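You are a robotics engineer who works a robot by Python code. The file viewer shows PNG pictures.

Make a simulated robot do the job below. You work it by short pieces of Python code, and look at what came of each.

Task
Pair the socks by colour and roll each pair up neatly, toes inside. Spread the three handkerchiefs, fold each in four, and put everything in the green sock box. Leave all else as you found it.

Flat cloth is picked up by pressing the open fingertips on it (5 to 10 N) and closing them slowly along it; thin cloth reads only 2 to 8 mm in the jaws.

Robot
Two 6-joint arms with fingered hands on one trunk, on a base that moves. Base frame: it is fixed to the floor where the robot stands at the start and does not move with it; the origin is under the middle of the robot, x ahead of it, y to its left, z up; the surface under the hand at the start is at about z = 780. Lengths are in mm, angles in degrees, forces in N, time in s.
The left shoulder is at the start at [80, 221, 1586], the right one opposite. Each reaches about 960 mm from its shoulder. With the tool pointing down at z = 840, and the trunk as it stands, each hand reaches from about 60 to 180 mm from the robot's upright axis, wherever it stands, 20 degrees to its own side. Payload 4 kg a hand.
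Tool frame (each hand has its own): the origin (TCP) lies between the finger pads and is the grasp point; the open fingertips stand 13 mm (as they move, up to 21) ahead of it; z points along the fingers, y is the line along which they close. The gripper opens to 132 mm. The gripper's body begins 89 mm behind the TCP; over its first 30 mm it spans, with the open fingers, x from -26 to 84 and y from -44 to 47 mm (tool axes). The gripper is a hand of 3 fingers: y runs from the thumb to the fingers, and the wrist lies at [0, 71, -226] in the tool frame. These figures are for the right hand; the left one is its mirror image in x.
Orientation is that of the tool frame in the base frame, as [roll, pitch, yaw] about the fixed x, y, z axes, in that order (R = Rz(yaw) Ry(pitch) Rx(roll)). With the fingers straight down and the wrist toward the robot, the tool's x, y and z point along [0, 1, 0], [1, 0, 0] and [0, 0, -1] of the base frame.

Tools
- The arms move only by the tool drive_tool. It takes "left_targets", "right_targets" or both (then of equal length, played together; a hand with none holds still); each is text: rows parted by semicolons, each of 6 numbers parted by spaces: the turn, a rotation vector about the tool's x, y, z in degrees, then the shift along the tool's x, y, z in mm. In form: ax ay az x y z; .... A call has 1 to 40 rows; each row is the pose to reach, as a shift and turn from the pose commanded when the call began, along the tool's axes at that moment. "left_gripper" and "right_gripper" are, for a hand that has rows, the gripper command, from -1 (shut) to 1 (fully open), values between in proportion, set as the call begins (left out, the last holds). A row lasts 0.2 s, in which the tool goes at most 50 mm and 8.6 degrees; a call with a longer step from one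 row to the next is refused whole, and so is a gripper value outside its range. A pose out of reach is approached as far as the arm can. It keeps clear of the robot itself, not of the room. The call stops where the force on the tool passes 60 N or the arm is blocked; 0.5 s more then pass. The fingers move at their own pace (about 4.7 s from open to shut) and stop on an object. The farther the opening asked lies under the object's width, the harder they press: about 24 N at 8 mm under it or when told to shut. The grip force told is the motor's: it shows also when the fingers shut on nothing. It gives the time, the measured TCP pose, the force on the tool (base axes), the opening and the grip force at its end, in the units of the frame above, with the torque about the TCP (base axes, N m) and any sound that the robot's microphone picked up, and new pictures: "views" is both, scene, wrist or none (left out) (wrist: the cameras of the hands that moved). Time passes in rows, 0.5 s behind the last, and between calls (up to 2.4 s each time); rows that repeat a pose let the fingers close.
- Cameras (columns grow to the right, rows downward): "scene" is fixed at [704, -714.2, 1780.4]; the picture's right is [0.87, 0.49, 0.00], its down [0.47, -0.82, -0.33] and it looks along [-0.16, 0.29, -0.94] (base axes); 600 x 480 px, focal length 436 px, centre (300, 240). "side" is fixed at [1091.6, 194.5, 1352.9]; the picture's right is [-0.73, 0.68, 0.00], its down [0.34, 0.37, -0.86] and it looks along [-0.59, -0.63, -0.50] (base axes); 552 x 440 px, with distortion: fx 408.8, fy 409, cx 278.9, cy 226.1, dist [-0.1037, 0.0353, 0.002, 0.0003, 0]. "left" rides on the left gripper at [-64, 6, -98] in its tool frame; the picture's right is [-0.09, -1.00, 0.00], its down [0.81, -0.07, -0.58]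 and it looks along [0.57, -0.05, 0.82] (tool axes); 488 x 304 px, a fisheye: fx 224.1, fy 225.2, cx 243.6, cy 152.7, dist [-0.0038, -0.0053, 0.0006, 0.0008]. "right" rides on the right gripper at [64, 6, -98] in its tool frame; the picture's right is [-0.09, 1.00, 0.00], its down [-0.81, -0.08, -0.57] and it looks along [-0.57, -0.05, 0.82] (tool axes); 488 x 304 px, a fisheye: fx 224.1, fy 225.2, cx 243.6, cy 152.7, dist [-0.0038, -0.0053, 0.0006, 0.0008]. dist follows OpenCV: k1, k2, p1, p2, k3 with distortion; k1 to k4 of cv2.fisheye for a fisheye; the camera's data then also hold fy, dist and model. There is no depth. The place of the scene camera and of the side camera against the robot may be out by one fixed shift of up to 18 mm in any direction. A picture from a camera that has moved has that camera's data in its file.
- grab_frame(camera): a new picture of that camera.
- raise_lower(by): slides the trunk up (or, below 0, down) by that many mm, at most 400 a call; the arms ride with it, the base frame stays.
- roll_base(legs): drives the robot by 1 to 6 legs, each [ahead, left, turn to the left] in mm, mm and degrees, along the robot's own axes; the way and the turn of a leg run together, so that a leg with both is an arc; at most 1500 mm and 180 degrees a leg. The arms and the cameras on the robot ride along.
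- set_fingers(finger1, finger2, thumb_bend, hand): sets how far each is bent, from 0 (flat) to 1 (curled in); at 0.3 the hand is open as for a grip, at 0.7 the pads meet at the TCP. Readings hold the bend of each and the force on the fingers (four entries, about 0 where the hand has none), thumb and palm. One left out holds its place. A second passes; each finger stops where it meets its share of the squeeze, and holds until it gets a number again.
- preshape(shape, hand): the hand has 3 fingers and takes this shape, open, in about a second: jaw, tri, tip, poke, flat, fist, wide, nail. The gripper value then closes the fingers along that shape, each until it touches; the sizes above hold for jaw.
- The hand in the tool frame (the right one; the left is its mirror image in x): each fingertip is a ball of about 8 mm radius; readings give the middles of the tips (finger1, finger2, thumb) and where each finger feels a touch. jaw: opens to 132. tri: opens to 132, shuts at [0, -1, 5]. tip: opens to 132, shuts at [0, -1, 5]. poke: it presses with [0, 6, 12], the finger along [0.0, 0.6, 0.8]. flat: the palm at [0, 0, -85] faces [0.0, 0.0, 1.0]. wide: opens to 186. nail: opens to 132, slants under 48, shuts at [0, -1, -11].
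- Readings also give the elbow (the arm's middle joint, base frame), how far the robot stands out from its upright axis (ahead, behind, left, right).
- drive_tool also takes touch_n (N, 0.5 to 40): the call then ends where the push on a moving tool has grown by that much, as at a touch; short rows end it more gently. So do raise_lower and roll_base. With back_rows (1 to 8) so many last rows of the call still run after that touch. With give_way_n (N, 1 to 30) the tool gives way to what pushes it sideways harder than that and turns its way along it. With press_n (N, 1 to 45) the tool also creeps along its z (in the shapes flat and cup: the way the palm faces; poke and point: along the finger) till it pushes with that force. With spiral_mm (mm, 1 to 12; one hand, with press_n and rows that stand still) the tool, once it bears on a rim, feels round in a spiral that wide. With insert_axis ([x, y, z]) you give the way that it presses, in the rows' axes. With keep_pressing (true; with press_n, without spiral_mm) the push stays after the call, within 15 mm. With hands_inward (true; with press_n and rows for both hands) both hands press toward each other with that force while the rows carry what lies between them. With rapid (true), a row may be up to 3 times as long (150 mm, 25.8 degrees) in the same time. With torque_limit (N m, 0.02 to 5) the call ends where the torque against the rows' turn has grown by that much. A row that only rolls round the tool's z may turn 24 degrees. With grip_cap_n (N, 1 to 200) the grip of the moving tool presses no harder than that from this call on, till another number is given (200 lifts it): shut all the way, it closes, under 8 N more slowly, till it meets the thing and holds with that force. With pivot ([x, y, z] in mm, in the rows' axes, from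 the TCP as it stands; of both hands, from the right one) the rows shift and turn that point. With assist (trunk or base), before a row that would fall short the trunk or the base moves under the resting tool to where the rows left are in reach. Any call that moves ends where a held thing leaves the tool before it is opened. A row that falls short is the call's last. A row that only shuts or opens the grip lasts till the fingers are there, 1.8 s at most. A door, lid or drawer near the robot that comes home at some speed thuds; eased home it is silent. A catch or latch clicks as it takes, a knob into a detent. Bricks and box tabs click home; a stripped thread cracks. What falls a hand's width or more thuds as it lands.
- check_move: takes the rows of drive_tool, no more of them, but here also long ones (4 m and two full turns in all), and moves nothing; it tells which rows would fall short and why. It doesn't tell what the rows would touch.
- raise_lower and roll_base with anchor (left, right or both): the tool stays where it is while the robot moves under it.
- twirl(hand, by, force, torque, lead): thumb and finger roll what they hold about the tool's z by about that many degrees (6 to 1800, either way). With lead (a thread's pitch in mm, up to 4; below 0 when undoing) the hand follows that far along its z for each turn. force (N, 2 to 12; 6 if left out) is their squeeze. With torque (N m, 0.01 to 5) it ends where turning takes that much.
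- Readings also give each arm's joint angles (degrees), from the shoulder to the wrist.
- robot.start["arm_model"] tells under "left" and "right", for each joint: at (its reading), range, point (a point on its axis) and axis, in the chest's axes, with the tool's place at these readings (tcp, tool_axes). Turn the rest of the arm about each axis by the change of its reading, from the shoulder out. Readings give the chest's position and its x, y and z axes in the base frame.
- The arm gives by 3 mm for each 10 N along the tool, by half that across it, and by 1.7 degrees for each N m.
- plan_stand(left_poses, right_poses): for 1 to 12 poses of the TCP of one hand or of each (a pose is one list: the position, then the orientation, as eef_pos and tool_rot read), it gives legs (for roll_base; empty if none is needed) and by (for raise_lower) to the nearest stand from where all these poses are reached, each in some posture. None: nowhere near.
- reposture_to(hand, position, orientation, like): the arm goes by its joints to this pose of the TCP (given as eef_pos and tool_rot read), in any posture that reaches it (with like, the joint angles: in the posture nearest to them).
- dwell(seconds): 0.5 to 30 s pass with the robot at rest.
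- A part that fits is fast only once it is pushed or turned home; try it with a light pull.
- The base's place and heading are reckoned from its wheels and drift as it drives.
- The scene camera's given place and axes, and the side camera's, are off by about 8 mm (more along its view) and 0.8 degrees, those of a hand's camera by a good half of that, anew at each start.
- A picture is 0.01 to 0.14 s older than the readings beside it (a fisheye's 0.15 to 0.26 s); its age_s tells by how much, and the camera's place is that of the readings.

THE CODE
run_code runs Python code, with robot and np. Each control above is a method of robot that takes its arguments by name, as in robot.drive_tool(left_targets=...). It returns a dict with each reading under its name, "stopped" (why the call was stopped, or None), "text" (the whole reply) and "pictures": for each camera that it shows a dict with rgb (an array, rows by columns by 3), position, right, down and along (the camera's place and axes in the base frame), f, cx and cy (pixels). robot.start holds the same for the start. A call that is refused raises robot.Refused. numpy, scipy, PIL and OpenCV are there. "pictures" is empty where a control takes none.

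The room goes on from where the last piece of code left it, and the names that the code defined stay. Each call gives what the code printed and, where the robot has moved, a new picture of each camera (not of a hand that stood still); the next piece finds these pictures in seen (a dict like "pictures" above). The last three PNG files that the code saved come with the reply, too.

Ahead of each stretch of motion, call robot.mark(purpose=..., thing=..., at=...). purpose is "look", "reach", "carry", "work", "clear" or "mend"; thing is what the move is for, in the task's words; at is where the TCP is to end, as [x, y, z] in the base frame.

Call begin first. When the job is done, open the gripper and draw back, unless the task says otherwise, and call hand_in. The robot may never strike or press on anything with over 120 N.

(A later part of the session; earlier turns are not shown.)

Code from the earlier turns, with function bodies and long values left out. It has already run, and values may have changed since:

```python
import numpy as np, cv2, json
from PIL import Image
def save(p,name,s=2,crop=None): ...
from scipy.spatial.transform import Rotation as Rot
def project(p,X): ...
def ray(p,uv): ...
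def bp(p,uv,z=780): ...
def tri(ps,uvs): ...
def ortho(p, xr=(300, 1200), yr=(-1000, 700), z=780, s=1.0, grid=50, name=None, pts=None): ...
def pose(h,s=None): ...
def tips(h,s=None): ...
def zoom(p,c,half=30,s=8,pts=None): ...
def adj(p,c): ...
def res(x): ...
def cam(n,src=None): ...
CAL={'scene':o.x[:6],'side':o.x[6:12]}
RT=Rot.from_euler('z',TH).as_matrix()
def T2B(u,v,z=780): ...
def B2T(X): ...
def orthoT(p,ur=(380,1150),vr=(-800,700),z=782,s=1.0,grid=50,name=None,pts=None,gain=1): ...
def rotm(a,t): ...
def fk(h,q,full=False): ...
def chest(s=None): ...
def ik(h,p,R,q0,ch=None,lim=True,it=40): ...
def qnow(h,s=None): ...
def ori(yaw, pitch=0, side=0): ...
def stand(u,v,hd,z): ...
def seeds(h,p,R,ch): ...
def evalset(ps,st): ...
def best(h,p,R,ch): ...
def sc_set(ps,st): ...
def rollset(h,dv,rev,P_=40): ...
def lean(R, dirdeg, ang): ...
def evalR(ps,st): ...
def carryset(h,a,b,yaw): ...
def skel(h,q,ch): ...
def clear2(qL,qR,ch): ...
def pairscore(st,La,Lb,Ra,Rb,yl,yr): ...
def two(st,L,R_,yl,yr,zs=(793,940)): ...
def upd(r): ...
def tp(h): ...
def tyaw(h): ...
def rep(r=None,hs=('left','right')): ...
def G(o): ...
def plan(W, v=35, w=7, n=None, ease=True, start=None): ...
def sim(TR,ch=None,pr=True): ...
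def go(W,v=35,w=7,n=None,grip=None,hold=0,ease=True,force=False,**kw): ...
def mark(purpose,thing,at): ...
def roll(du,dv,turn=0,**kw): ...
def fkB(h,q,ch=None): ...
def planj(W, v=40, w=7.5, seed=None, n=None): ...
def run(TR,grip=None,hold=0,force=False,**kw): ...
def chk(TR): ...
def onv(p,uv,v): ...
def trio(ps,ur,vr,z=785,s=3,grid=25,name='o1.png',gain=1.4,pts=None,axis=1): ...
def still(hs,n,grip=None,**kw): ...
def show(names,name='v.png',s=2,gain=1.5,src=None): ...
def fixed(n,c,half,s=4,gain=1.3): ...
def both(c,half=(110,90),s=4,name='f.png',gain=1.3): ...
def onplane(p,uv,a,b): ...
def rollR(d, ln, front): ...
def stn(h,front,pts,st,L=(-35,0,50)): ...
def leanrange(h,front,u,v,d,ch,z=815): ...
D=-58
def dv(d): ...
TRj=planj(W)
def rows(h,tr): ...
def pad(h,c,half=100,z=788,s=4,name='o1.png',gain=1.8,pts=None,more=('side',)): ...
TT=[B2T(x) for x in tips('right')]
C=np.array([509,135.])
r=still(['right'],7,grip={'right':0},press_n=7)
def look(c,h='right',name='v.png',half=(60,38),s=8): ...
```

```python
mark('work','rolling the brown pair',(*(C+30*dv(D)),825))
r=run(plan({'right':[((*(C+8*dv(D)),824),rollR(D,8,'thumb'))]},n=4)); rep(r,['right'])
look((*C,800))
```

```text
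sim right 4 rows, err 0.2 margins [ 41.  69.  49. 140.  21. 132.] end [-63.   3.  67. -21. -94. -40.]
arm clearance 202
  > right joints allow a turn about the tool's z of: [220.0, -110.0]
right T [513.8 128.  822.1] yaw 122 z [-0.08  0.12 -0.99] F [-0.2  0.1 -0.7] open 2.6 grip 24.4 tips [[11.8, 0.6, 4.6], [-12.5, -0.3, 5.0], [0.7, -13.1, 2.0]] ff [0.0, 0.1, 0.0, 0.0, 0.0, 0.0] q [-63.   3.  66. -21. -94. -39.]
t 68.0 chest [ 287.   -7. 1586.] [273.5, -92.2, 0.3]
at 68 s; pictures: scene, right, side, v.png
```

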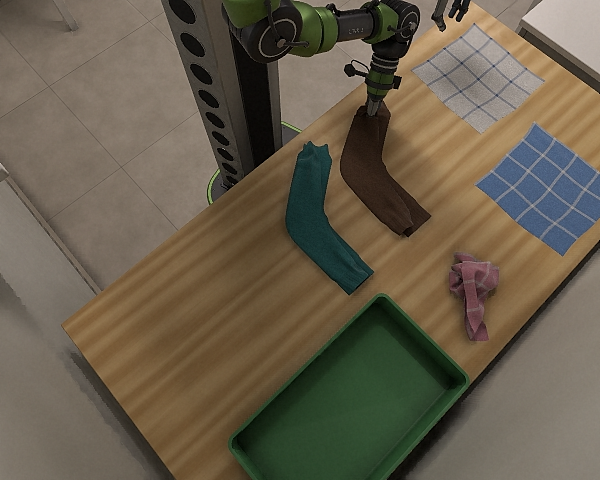

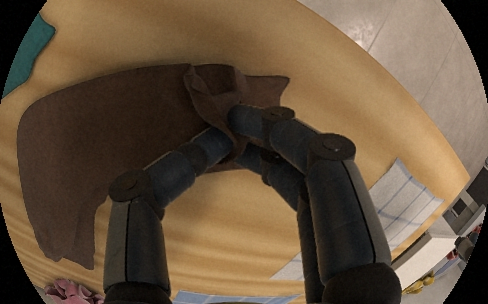

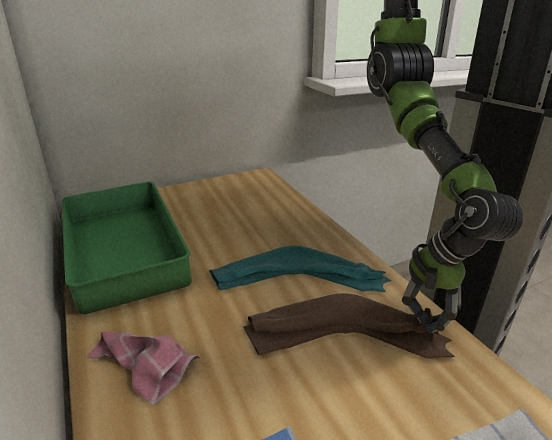

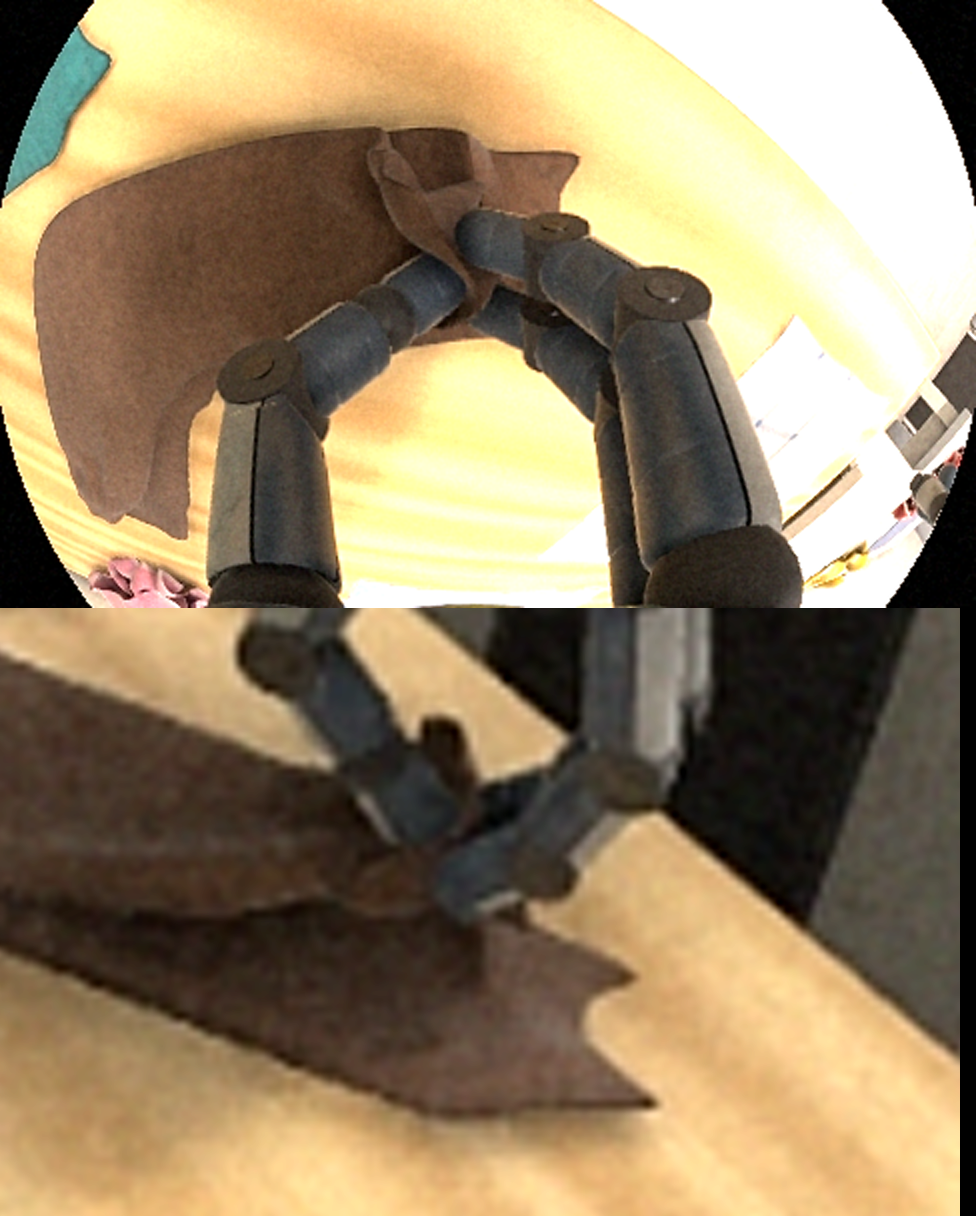

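```python
def nv(d): return dv(d+90)
r=run(plan({'right':[((*(C+28*dv(D)+7*nv(D)),826),rollR(D,25,'thumb')),((*(C+52*dv(D)+12*nv(D)),810),rollR(D,38,'thumb'))]},v=12,w=6)); rep(r,['right'])
look((*(C+40*dv(D)),800))
```

```text
sim right 8 rows, err 0.0 margins [ 46.  58.  66. 144.  23. 104.] end [-37.  -8.  73.  -2. -66. -68.]
arm clearance 243
  > right joints allow a turn about the tool's z of: [270.0, -60.0]
right T [546.4  97.2 810.1] yaw 122 z [-0.33  0.52 -0.79] F [ 0.   0.  -0.8] open 2.0 grip 23.9 tips [[11.8, 0.6, 4.6], [-12.5, -0.3, 5.0], [0.7, -13.1, 2.0]] ff [0.1, 0.0, 0.0, 0.0, 0.0, 0.0] q [-37.  -8.  74.  -2. -66. -68.]
t 70.0 chest [ 288.   -8. 1586.] [273.5, -92.2, 0.3]
at 70 s; pictures: scene, right, side, v.png
```

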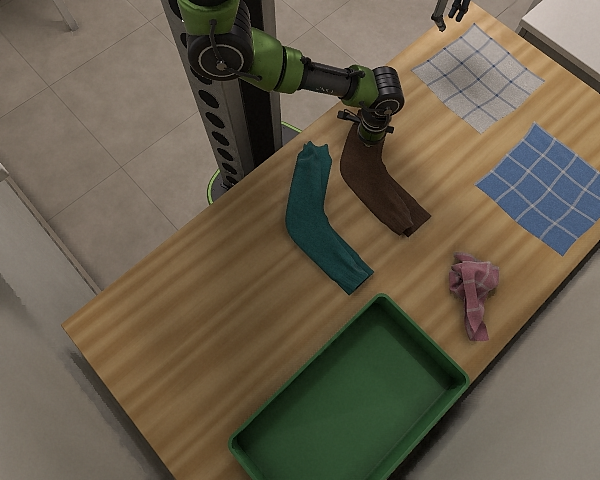

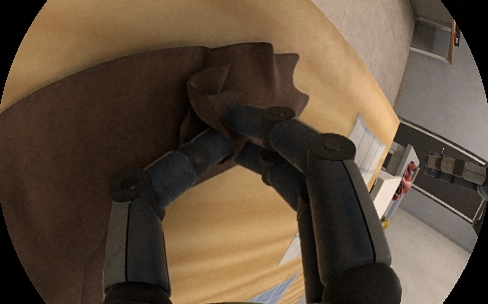

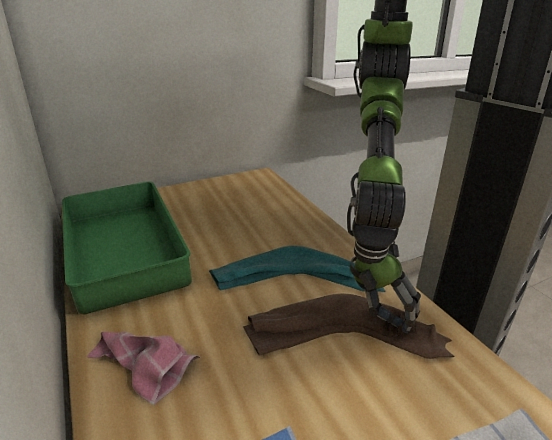

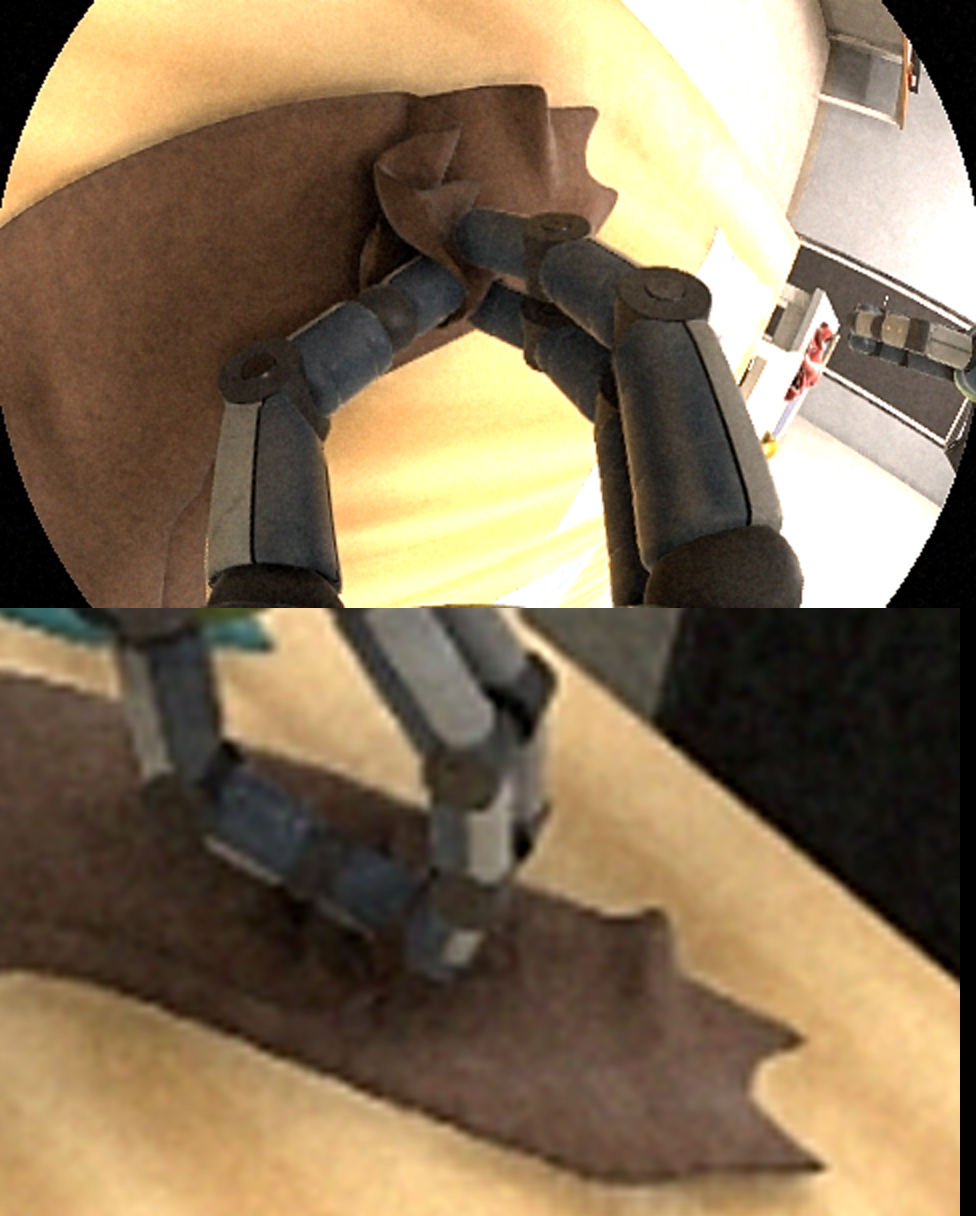

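```python
def enh(im,s,clip=3.0):
    im=cv2.fastNlMeansDenoisingColored(im,None,3,3,5,11)
    im=cv2.resize(im,None,fx=s,fy=s,interpolation=cv2.INTER_CUBIC)
    im=(255*(im/255.)**0.62).astype('u1')
    lab=cv2.cvtColor(im,cv2.COLOR_RGB2LAB); lab[...,0]=cv2.createCLAHE(clip,(4,4)).apply(lab[...,0]); return cv2.cvtColor(lab,cv2.COLOR_LAB2RGB)
def cropat(n,c,half,s,clip=2.5):
    p=cam(n); uv=project(p,T2B(*c)); im=np.pad(p['rgb'],((200,200),(200,200),(0,0)))
    x,y=int(np.clip(uv[0],0,p['rgb'].shape[1]))+200,int(np.clip(uv[1],0,p['rgb'].shape[0]))+200
    return enh(np.ascontiguousarray(im[y-half[1]:y+half[1],x-half[0]:x+half[0]]),s,clip)
def look(c,h='right',name='v.png',o='side',third='scene'):
    a=cropat(h,c,(160,100),4); b=cropat(o,c,(64,48),5); d=cropat(third,c,(64,48),5) if third in('scene','side') else cropat(third,c,(64,48),5)
    Image.fromarray(np.vstack([a,np.hstack([b,d])])).save(name)
look((*(C+50*dv(D)),795))
```

```text
at 70 s; pictures: v.png
```

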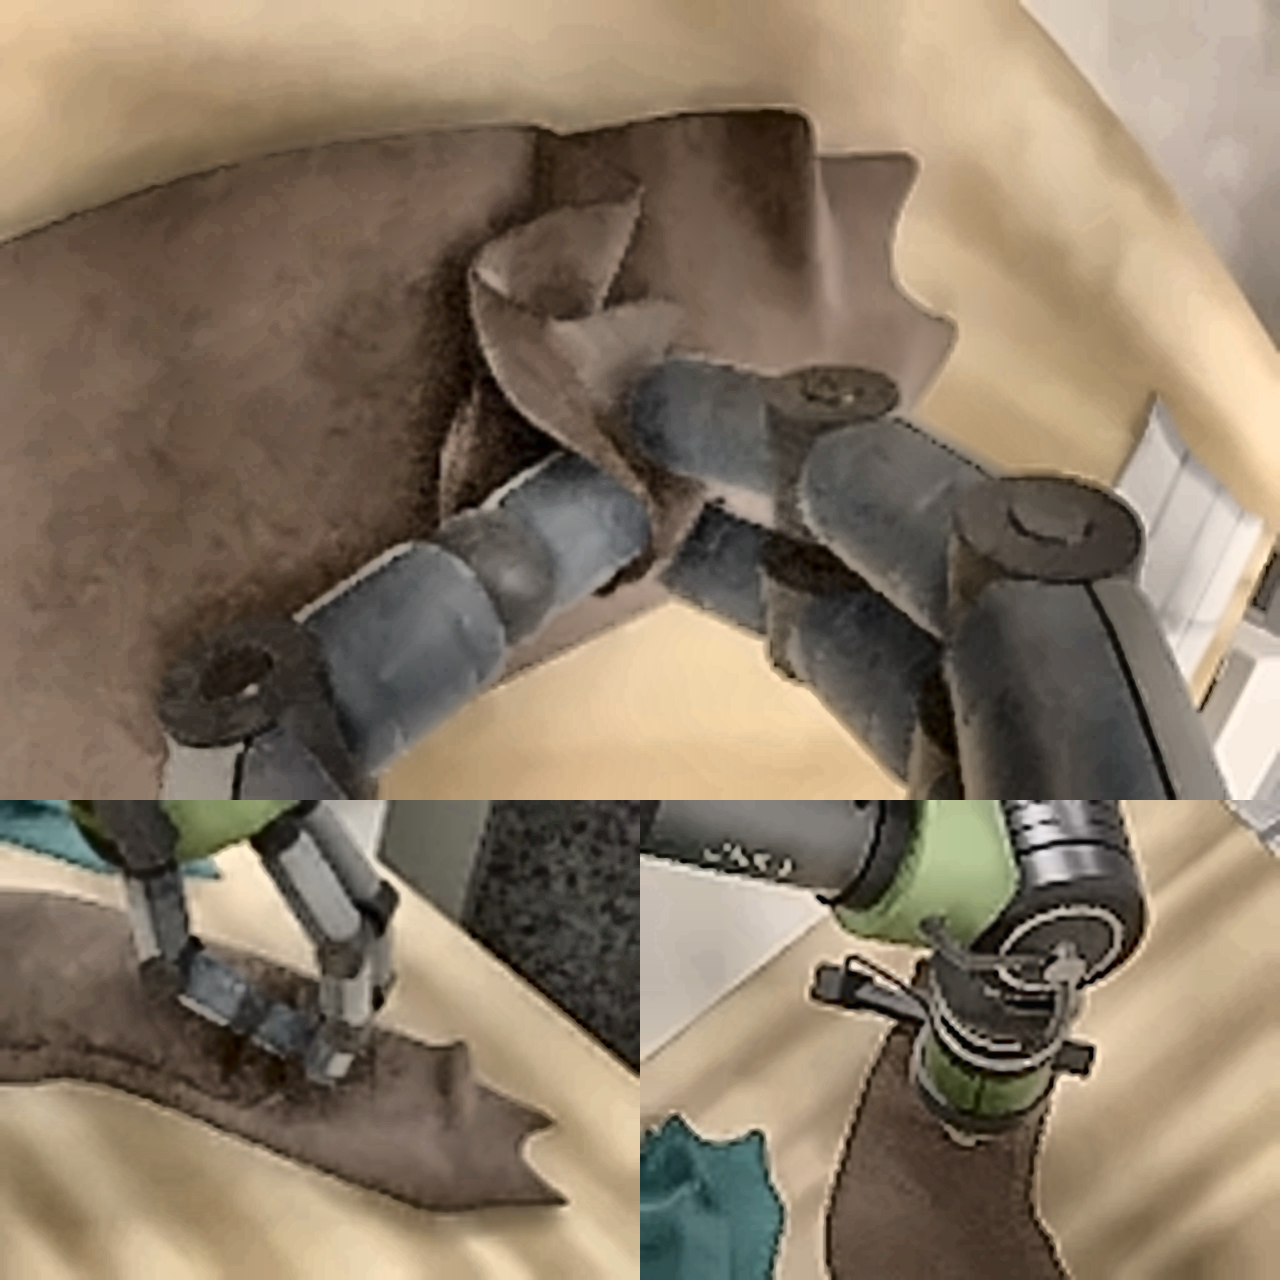

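```python
def sp(s,l=0,z=810,C0=None,d=None):
    C0=C if C0 is None else C0; d=D if d is None else d
    return (*(C0+s*dv(d)+l*nv(d)),z)
r=run(plan({'right':[(sp(40,13,826),rollR(D,38,'thumb')),(sp(44,13,834),rollR(D,44,'thumb')),(sp(58,13,812),rollR(D,46,'thumb'))]},v=10,w=6)); rep(r,['right'])
look(sp(50,10,795))
```

```text
sim right 8 rows, err 0.3 margins [ 68.  56.  69. 157.  46.  93.] end [-30.  -9.  71.   7. -62. -79.]
arm clearance 306
  > right joints allow a turn about the tool's z of: [130.0, -50.0]
right T [550.9  92.3 811.7] yaw 122 z [-0.38  0.61 -0.7 ] F [ 0.3  0.2 -1.4] open 2.0 grip 24.4 tips [[11.8, 0.6, 4.6], [-12.5, -0.3, 5.0], [0.7, -13.1, 2.0]] ff [0.0, 0.0, 0.1, 0.0, 0.0, 0.0] q [-30.  -9.  72.   6. -62. -79.]
t 72.1 chest [ 288.   -8. 1586.] [273.5, -92.2, 0.3]
at 72 s; pictures: scene, right, side, v.png
```

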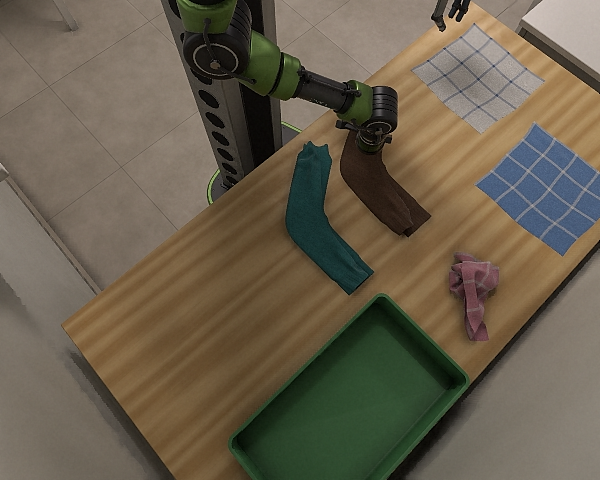

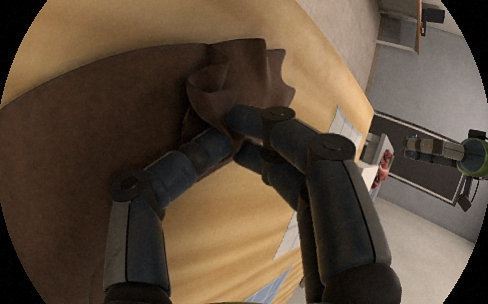

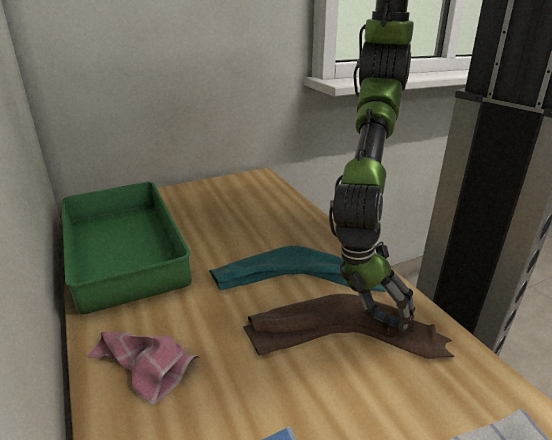

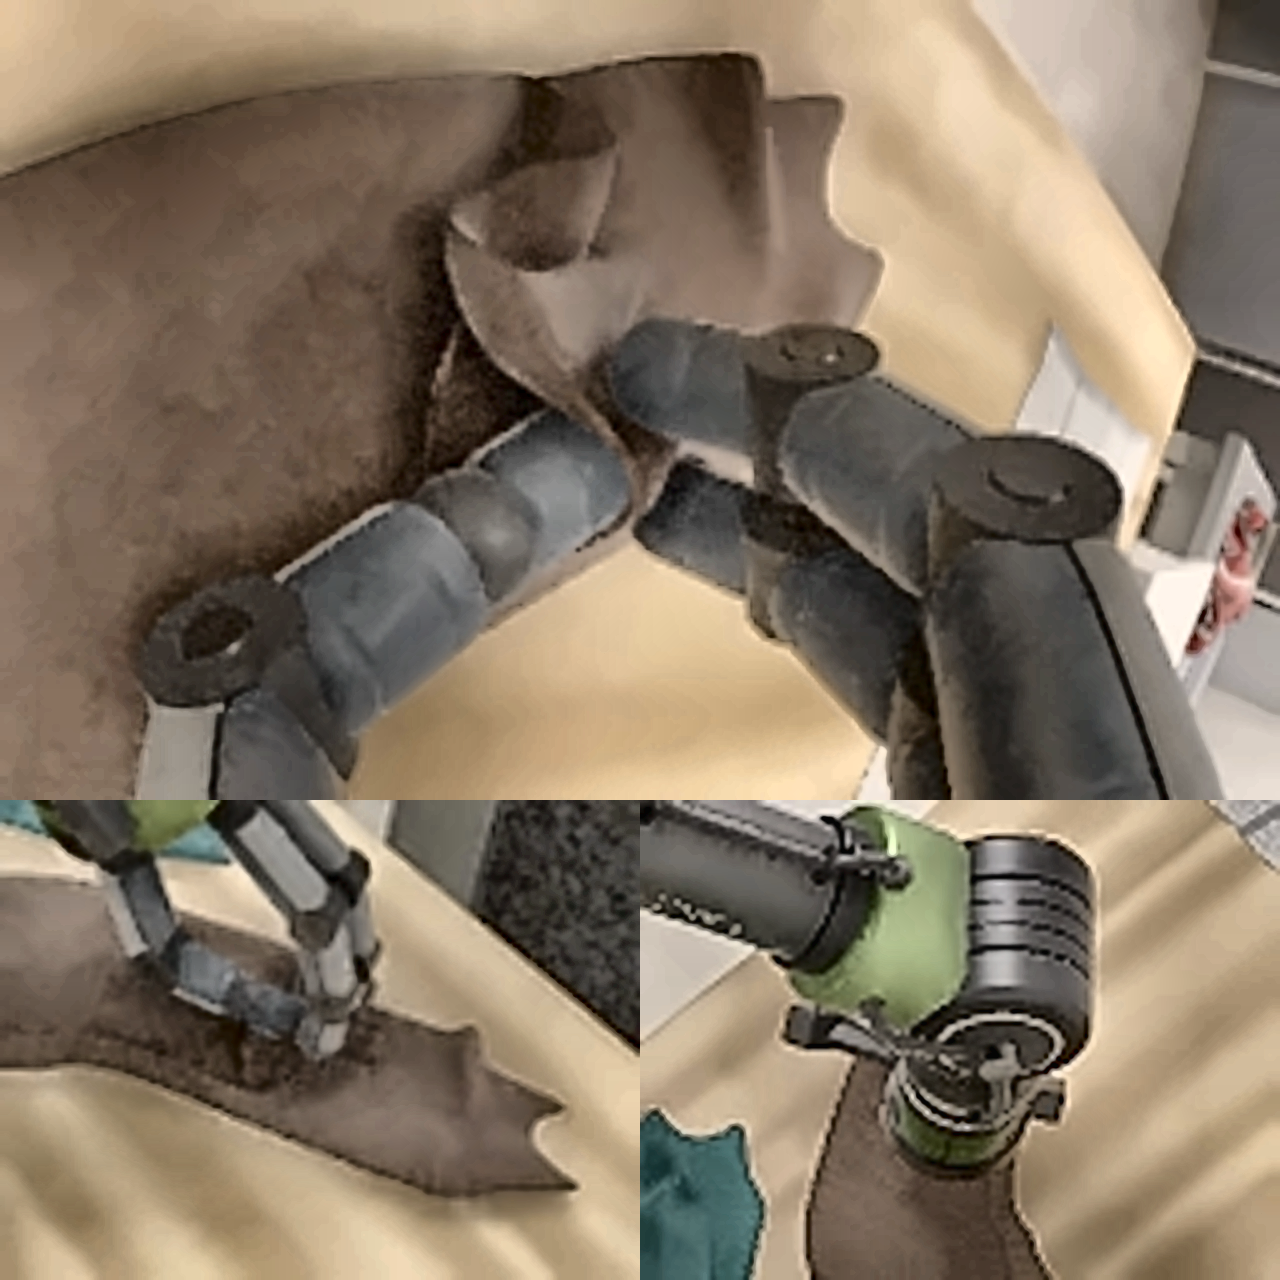

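```python
r=run(plan({'right':[(sp(72,13,810),rollR(D,22,'thumb')),(sp(84,13,808),rollR(D,3,'thumb'))]},n=8),grip={'right':32}); rep(r,['right'])
look(sp(60,10,795),name='v0.png')
r=run(plan({'right':[(sp(80,13,835),rollR(D,0,'thumb')),(sp(10,10,840),rollR(D,0,'thumb'))]},v=25)); rep(r,['right'])
look(sp(50,10,795))
```

```text
sim right 8 rows, err 0.0 margins [ 53.  57.  64. 136.  24.  96.] end [-54.   0.  66. -28. -91. -45.]
arm clearance 278
  > right joints allow a turn about the tool's z of: [230.0, -100.0]
right T [564.8  71.6 808.4] yaw 122 z [-0.03  0.05 -1.  ] F [-0.7  0.5 -0.3] open 32.3 grip 0.1 tips [[11.2, 24.2, 4.7], [-10.9, 23.9, 5.4], [-0.1, -24.9, 3.9]] ff [0.0, 0.0, 0.0, 0.0, 0.0, 0.0] q [-55.  -0.  66. -28. -91. -45.]
t 74.2 chest [ 288.   -8. 1586.] [273.5, -92.2, 0.3]
sim right 6 rows, err 0.3 margins [ 42.  65.  61. 135.  14. 126.] end [ -65.    7.   63.  -25. -101.  -39.]
arm clearance 204
  > right joints allow a turn about the tool's z of: [220.0, -120.0]
right T [522.9 131.8 839.2] yaw 122 z [ 0. -0. -1.] F [0.  0.5 0. ] open 32.7 grip 0.1 tips [[11.2, 24.2, 4.7], [-10.9, 23.9, 5.4], [-0.1, -24.9, 3.9]] ff [0.0, 0.0, 0.0, 0.1, 0.0, 0.1] q [ -65.    7.   63.  -25. -101.  -38.]
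t 76.2 chest [ 288.   -7. 1586.] [273.5, -92.2, 0.3]
at 76 s; pictures: scene, right, side, v0.png, v.png
```

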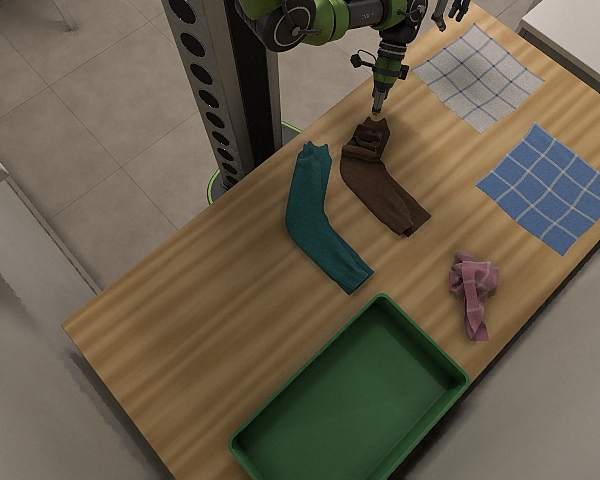

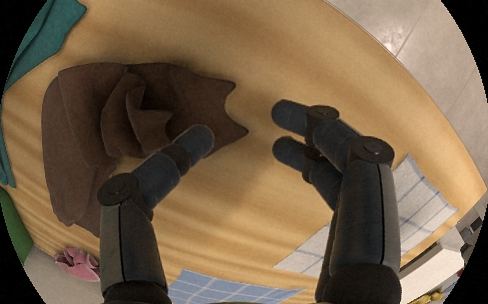

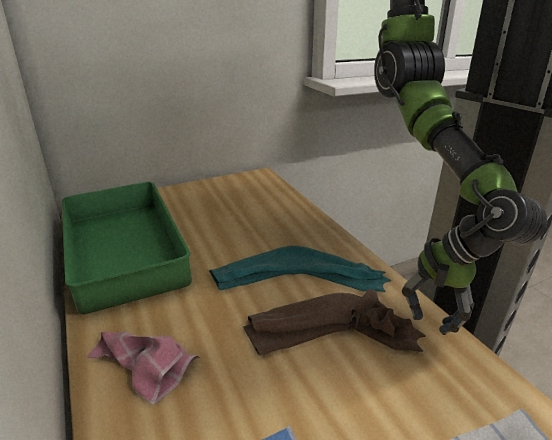

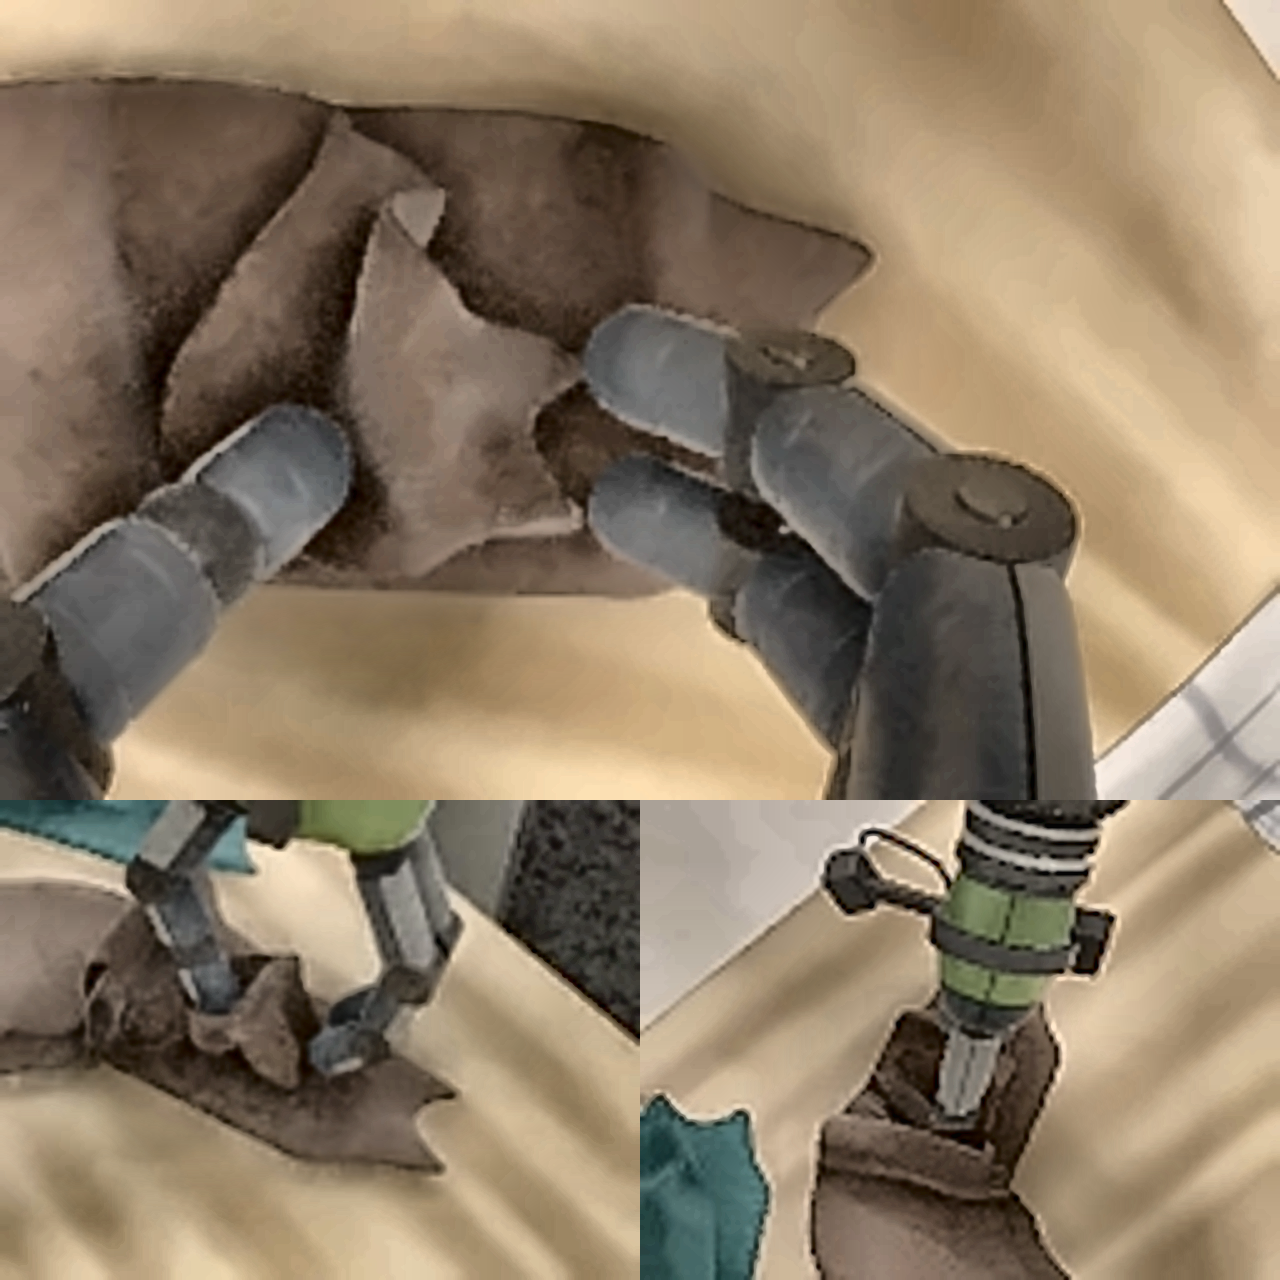

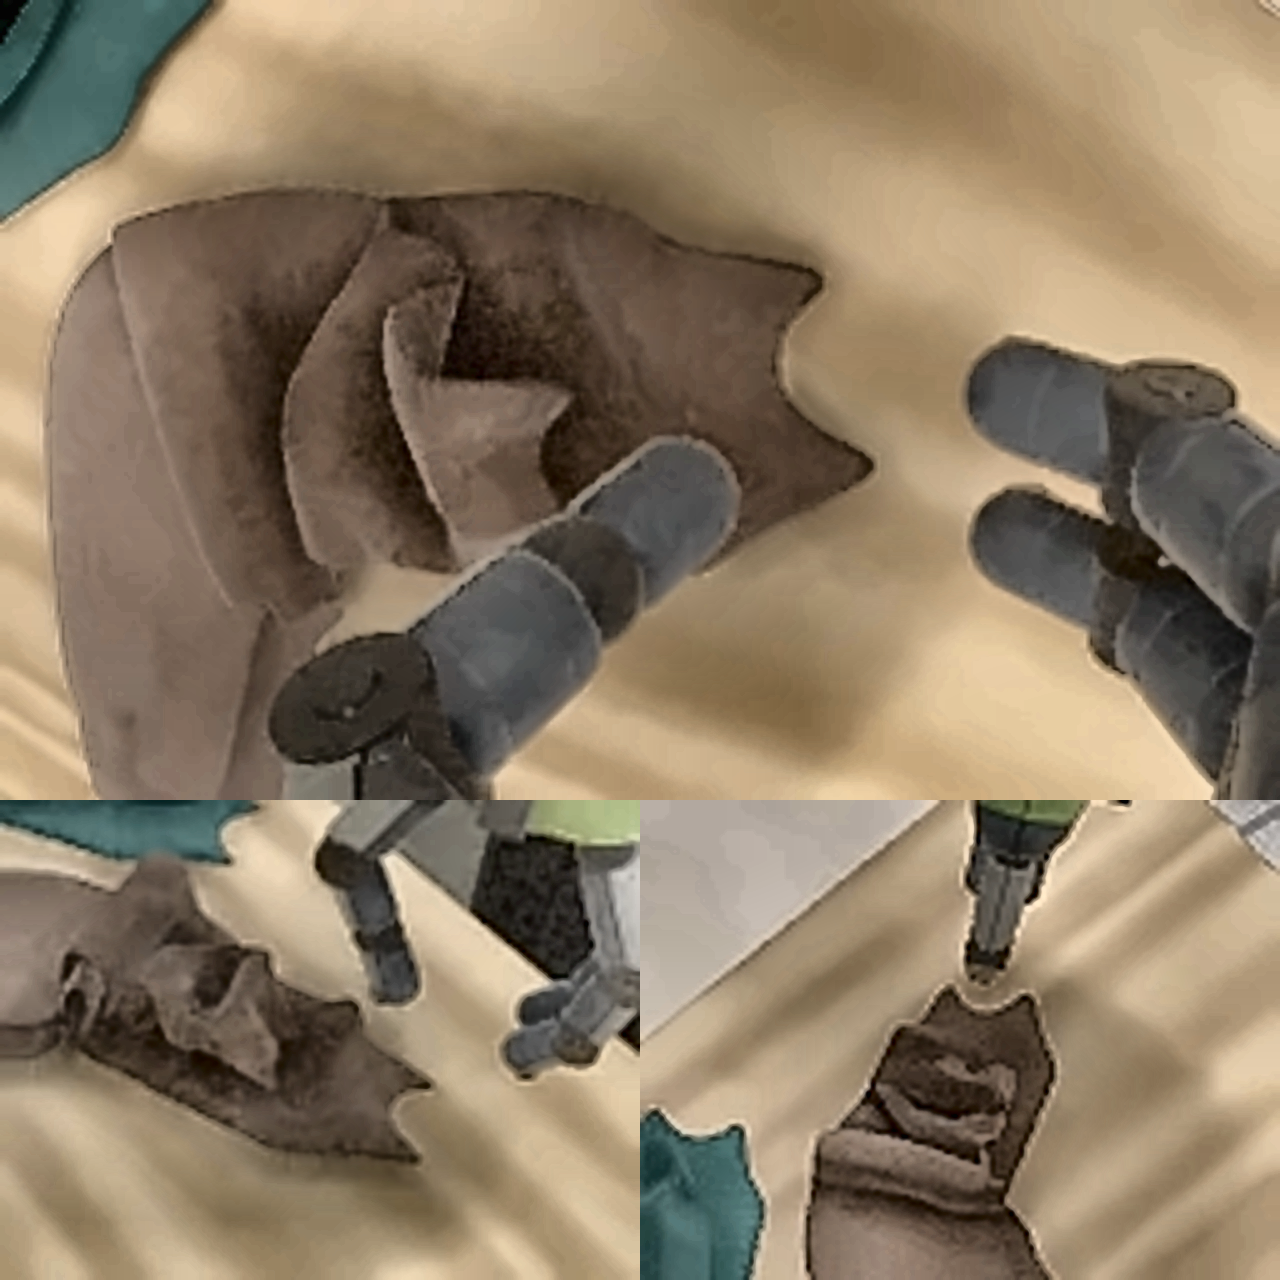

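```python
OFF=np.array([5,-4,0.])   # odometry minus map, table axes
def camo(n):
    p=dict(cam(n))
    if n in CAL: p['position']=p['position']+RT@OFF
    return p
def gridim(n,c,half,s,pts=None,step=10,clip=2.5):
    p=camo(n); uv=project(p,T2B(*c)); im=np.pad(p['rgb'],((200,200),(200,200),(0,0)))
    x,y=int(uv[0]),int(uv[1]); x0,y0=x-half[0],y-half[1]
    o=enh(np.ascontiguousarray(im[y0+200:y+half[1]+200,x0+200:x+half[0]+200]),s,clip).copy()
    for k in range(x0,x+half[0]):
        if k%step==0: X=int((k-x0+.5)*s); cv2.line(o,(X,0),(X,8),(255,255,0),1); cv2.putText(o,str(k),(X-12,20),0,.4,(255,255,0),1)
    for k in range(y0,y+half[1]):
        if k%step==0: Y=int((k-y0+.5)*s); cv2.line(o,(0,Y),(8,Y),(255,255,0),1); cv2.putText(o,str(k),(10,Y+4),0,.4,(255,255,0),1)
    if pts is not None:
        for q in pts:
            u=project(p,T2B(*q)); cv2.circle(o,(int((u[0]-x0+.5)*s),int((u[1]-y0+.5)*s)),3,(255,0,0),-1)
    return o
c=(570,60,795)
Image.fromarray(np.hstack([gridim('side',c,(50,40),8),gridim('scene',c,(40,40),8)])).save('g1.png')
Image.fromarray(gridim('right',c,(120,70),6,step=20)).save('g2.png')
trio([camo('right'),camo('scene')],(460,700),(-80,200),z=786,s=3,grid=20,gain=1.9)
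```

```text
at 76 s; pictures: g1.png, g2.png, o1.png
```

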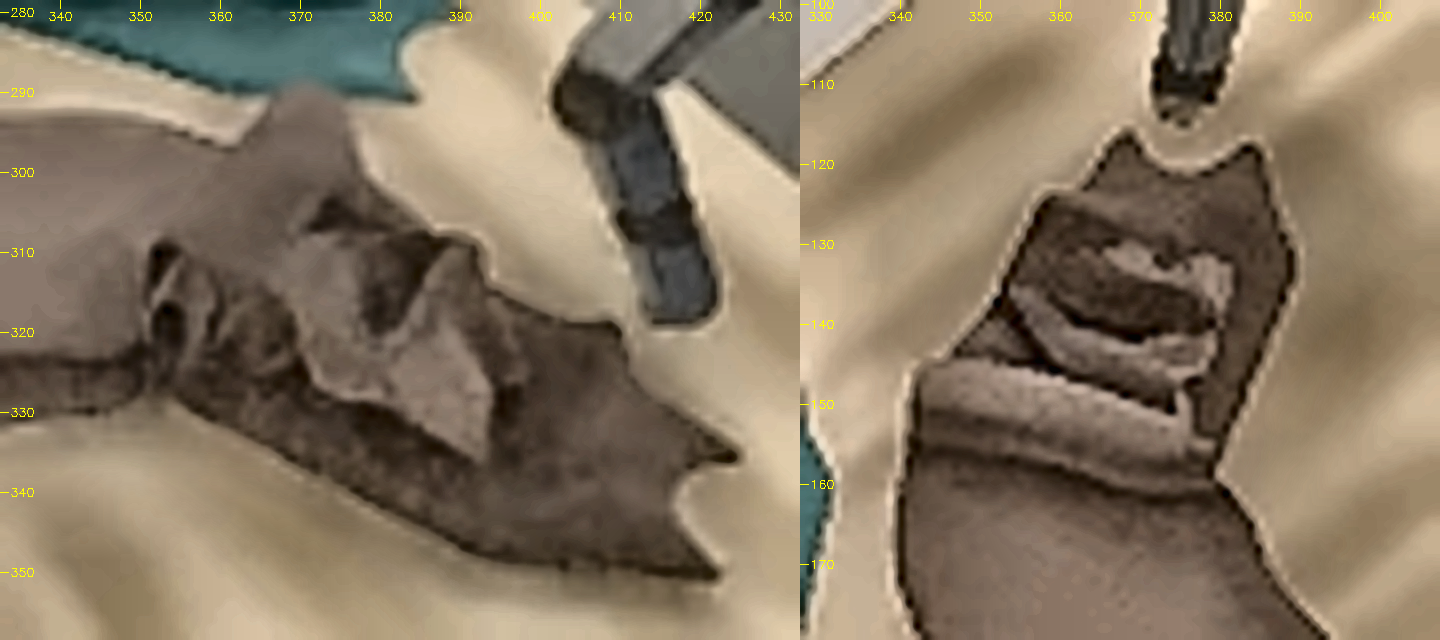

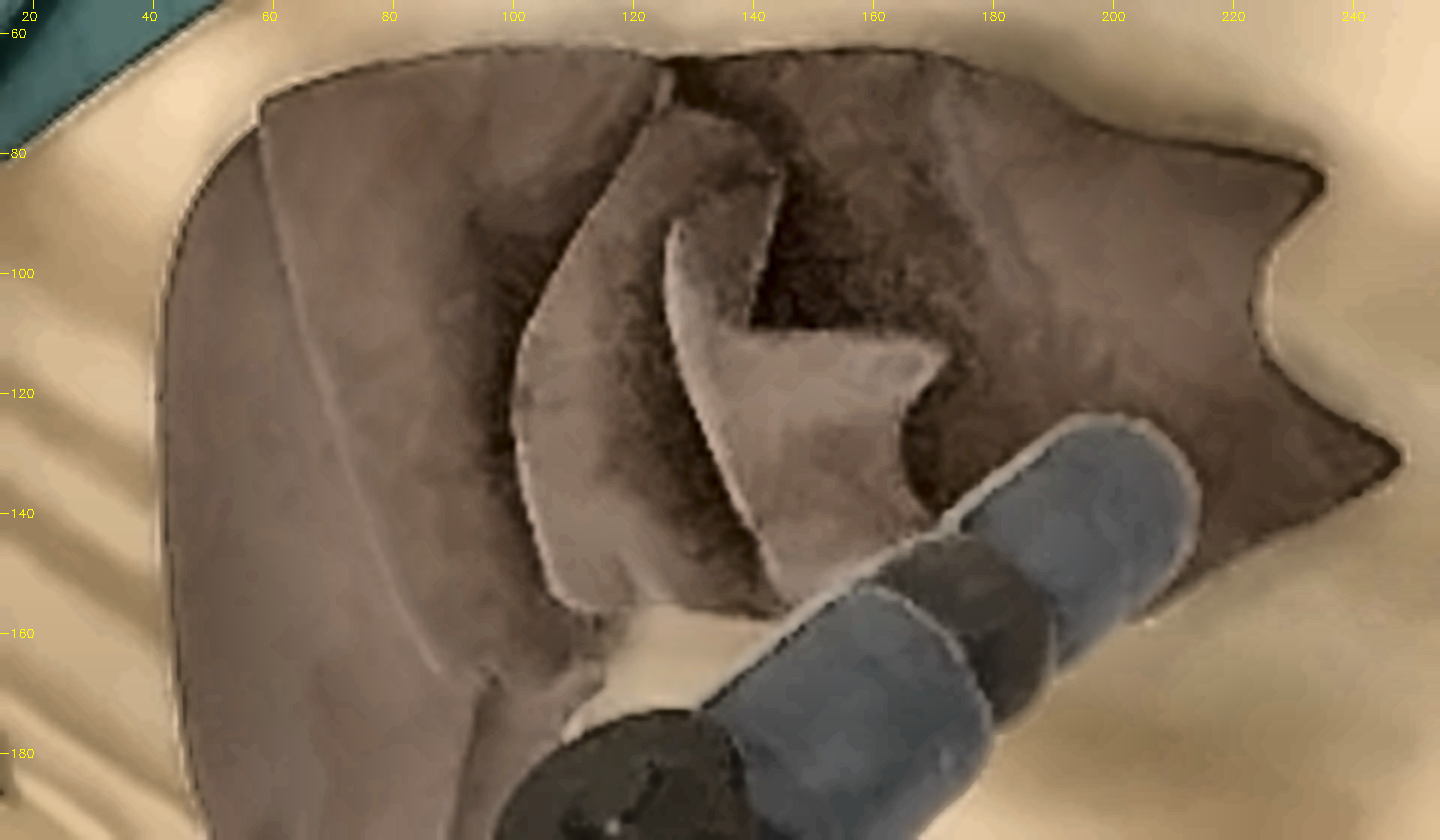

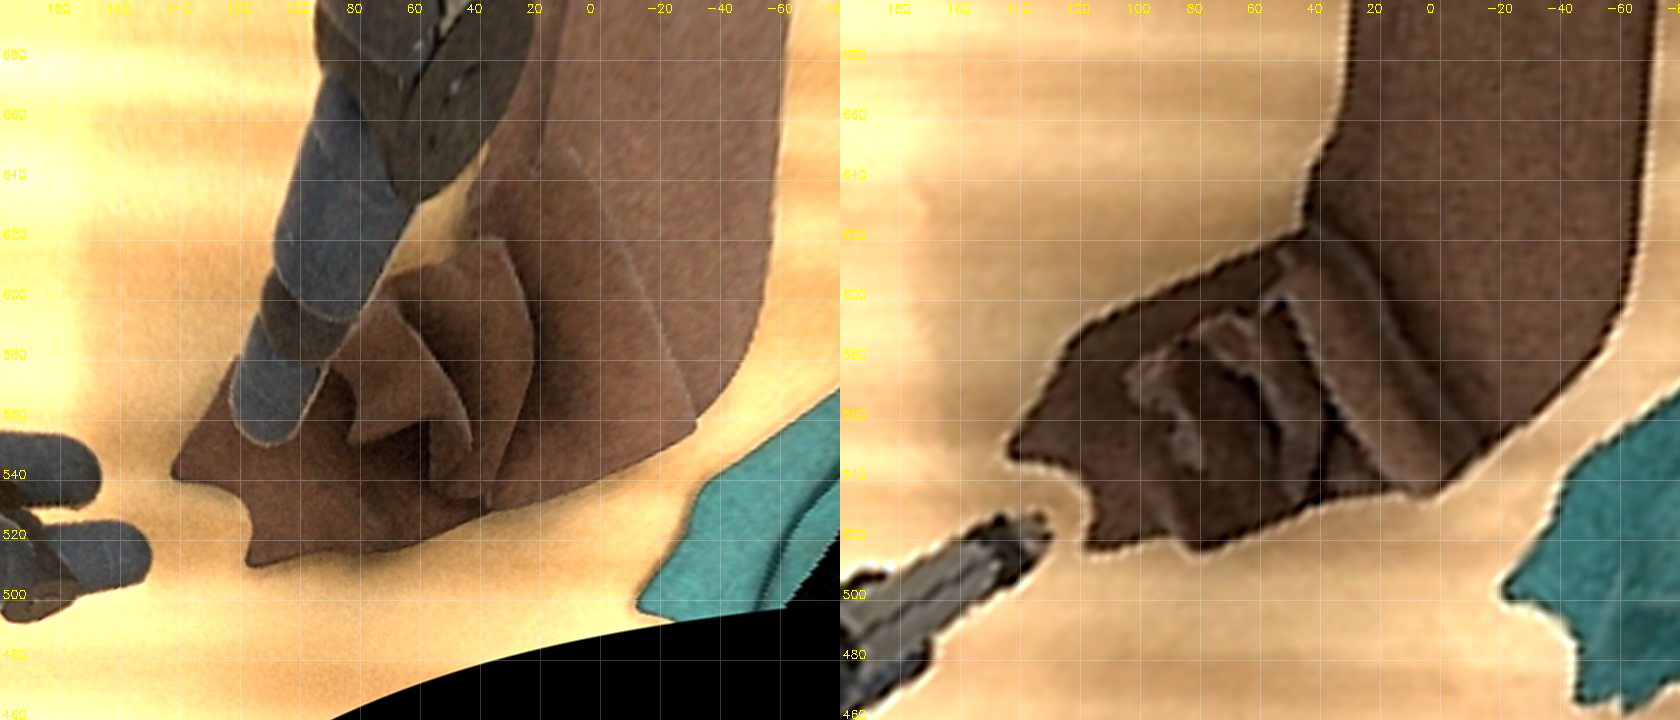

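```python
def tri2(d):
    X,e=tri([camo(n) for n in d],[np.array(x,float) for x in d.values()]); return B2T(X).round(1),np.round(e,1)
print(tri2({'side':(389,310),'right':(126,93),'scene':(367,131)}))
print(tri2({'side':(389,310),'right':(126,93)}))
print(tri2({'side':(398,326),'right':(171,113)}))
print(tri2({'side':(383,322),'right':(143,152)}))
print(tri2({'side':(370,290),'right':(58,72),'scene':(342,146)}))
print(tri2({'side':(424,335),'right':(235,85),'scene':(368,116)}),tri2({'side':(422,350),'right':(248,131),'scene':(384,117.5)}))
```

```text
(array([550. ,  56.9, 808.7]), array([ 5.2, 12. , 11.9]))
(array([545.4,  46.4, 797.7]), array([0.8, 0.8]))
(array([551.5,  82.7, 789.2]), array([0.6, 0.6]))
(array([583.3,  73.1, 805.4]), array([0.2, 0.2]))
(array([545.3, -11.2, 808.7]), array([4.7, 1.9, 4. ]))
(array([514.9, 118.4, 781.2]), array([1.5, 1. , 1.2])) (array([545.6, 145.3, 781. ]), array([0.9, 1.7, 1.9]))
at 76 s; pictures: none, as the robot has not moved
```

```python
C=np.array([565,64.])
mark('mend','bunched toe of the brown pair',sp(0,0,800))
r=run(plan({'right':[(sp(-8,0,832),None),(sp(0,0,815),None),(sp(0,0,800),None)]},v=22),grip={'right':16}); rep(r,['right'])
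r=still(['right'],5,grip={'right':0}); rep(r,['right'])
r=run(plan({'right':[(sp(-15,0,806),None),(sp(-58,-2,806),None)]},v=14)); rep(r,['right'])
look(sp(-20,0,795))
```

```text
sim right 7 rows, err 0.2 margins [ 44.  65.  60. 135.  14. 127.] end [-56.   1.  62. -29. -92. -43.]
arm clearance 214
  > right joints allow a turn about the tool's z of: [230.0, -110.0]
right T [564.6  63.6 800.5] yaw 122 z [ 0.  0. -1.] F [-0.2  0.5  0.6] open 17.5 grip 0.0 tips [[11.9, 14.8, 4.5], [-12.8, 16.3, 5.5], [-0.5, -16.6, 3.6]] ff [0.0, 0.0, 0.0, 0.0, 0.1, 0.0] q [-56.   1.  63. -29. -92. -43.]
t 78.1 chest [ 288.   -7. 1586.] [273.5, -92.2, 0.3]
  > right joints allow a turn about the tool's z of: [230.0, -110.0]
right T [564.6  63.3 800.5] yaw 122 z [ 0.  0. -1.] F [-0.7  0.5  0.7] open 0.0 grip 24.3 tips [[13.0, 5.1, 5.7], [-11.7, 5.5, 6.2], [0.1, -9.8, 4.0]] ff [0.0, 0.0, 0.0, 0.1, 0.0, 0.1] q [-56.   1.  63. -29. -92. -43.]
t 80.5 chest [ 288.   -8. 1586.] [273.5, -92.2, 0.3]
sim right 7 rows, err 0.2 margins [ 44.  67.  54. 135.  21. 129.] end [-63.   7.  56. -26. -94. -37.]
arm clearance 221
  > right joints allow a turn about the tool's z of: [220.0, -120.0]
right T [532.1 112.9 805.7] yaw 122 z [ 0.  0. -1.] F [ 0.3 -0.5  0.4] open 0.0 grip 23.6 tips [[13.0, 5.1, 5.7], [-11.7, 5.5, 6.2], [0.1, -9.8, 4.0]] ff [0.0, 0.0, 0.1, 0.0, 0.0, 0.0] q [-63.   8.  56. -26. -95. -37.]
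t 82.5 chest [ 288.   -7. 1586.] [273.5, -92.2, 0.3]
at 83 s; pictures: scene, right, side, v.png
```

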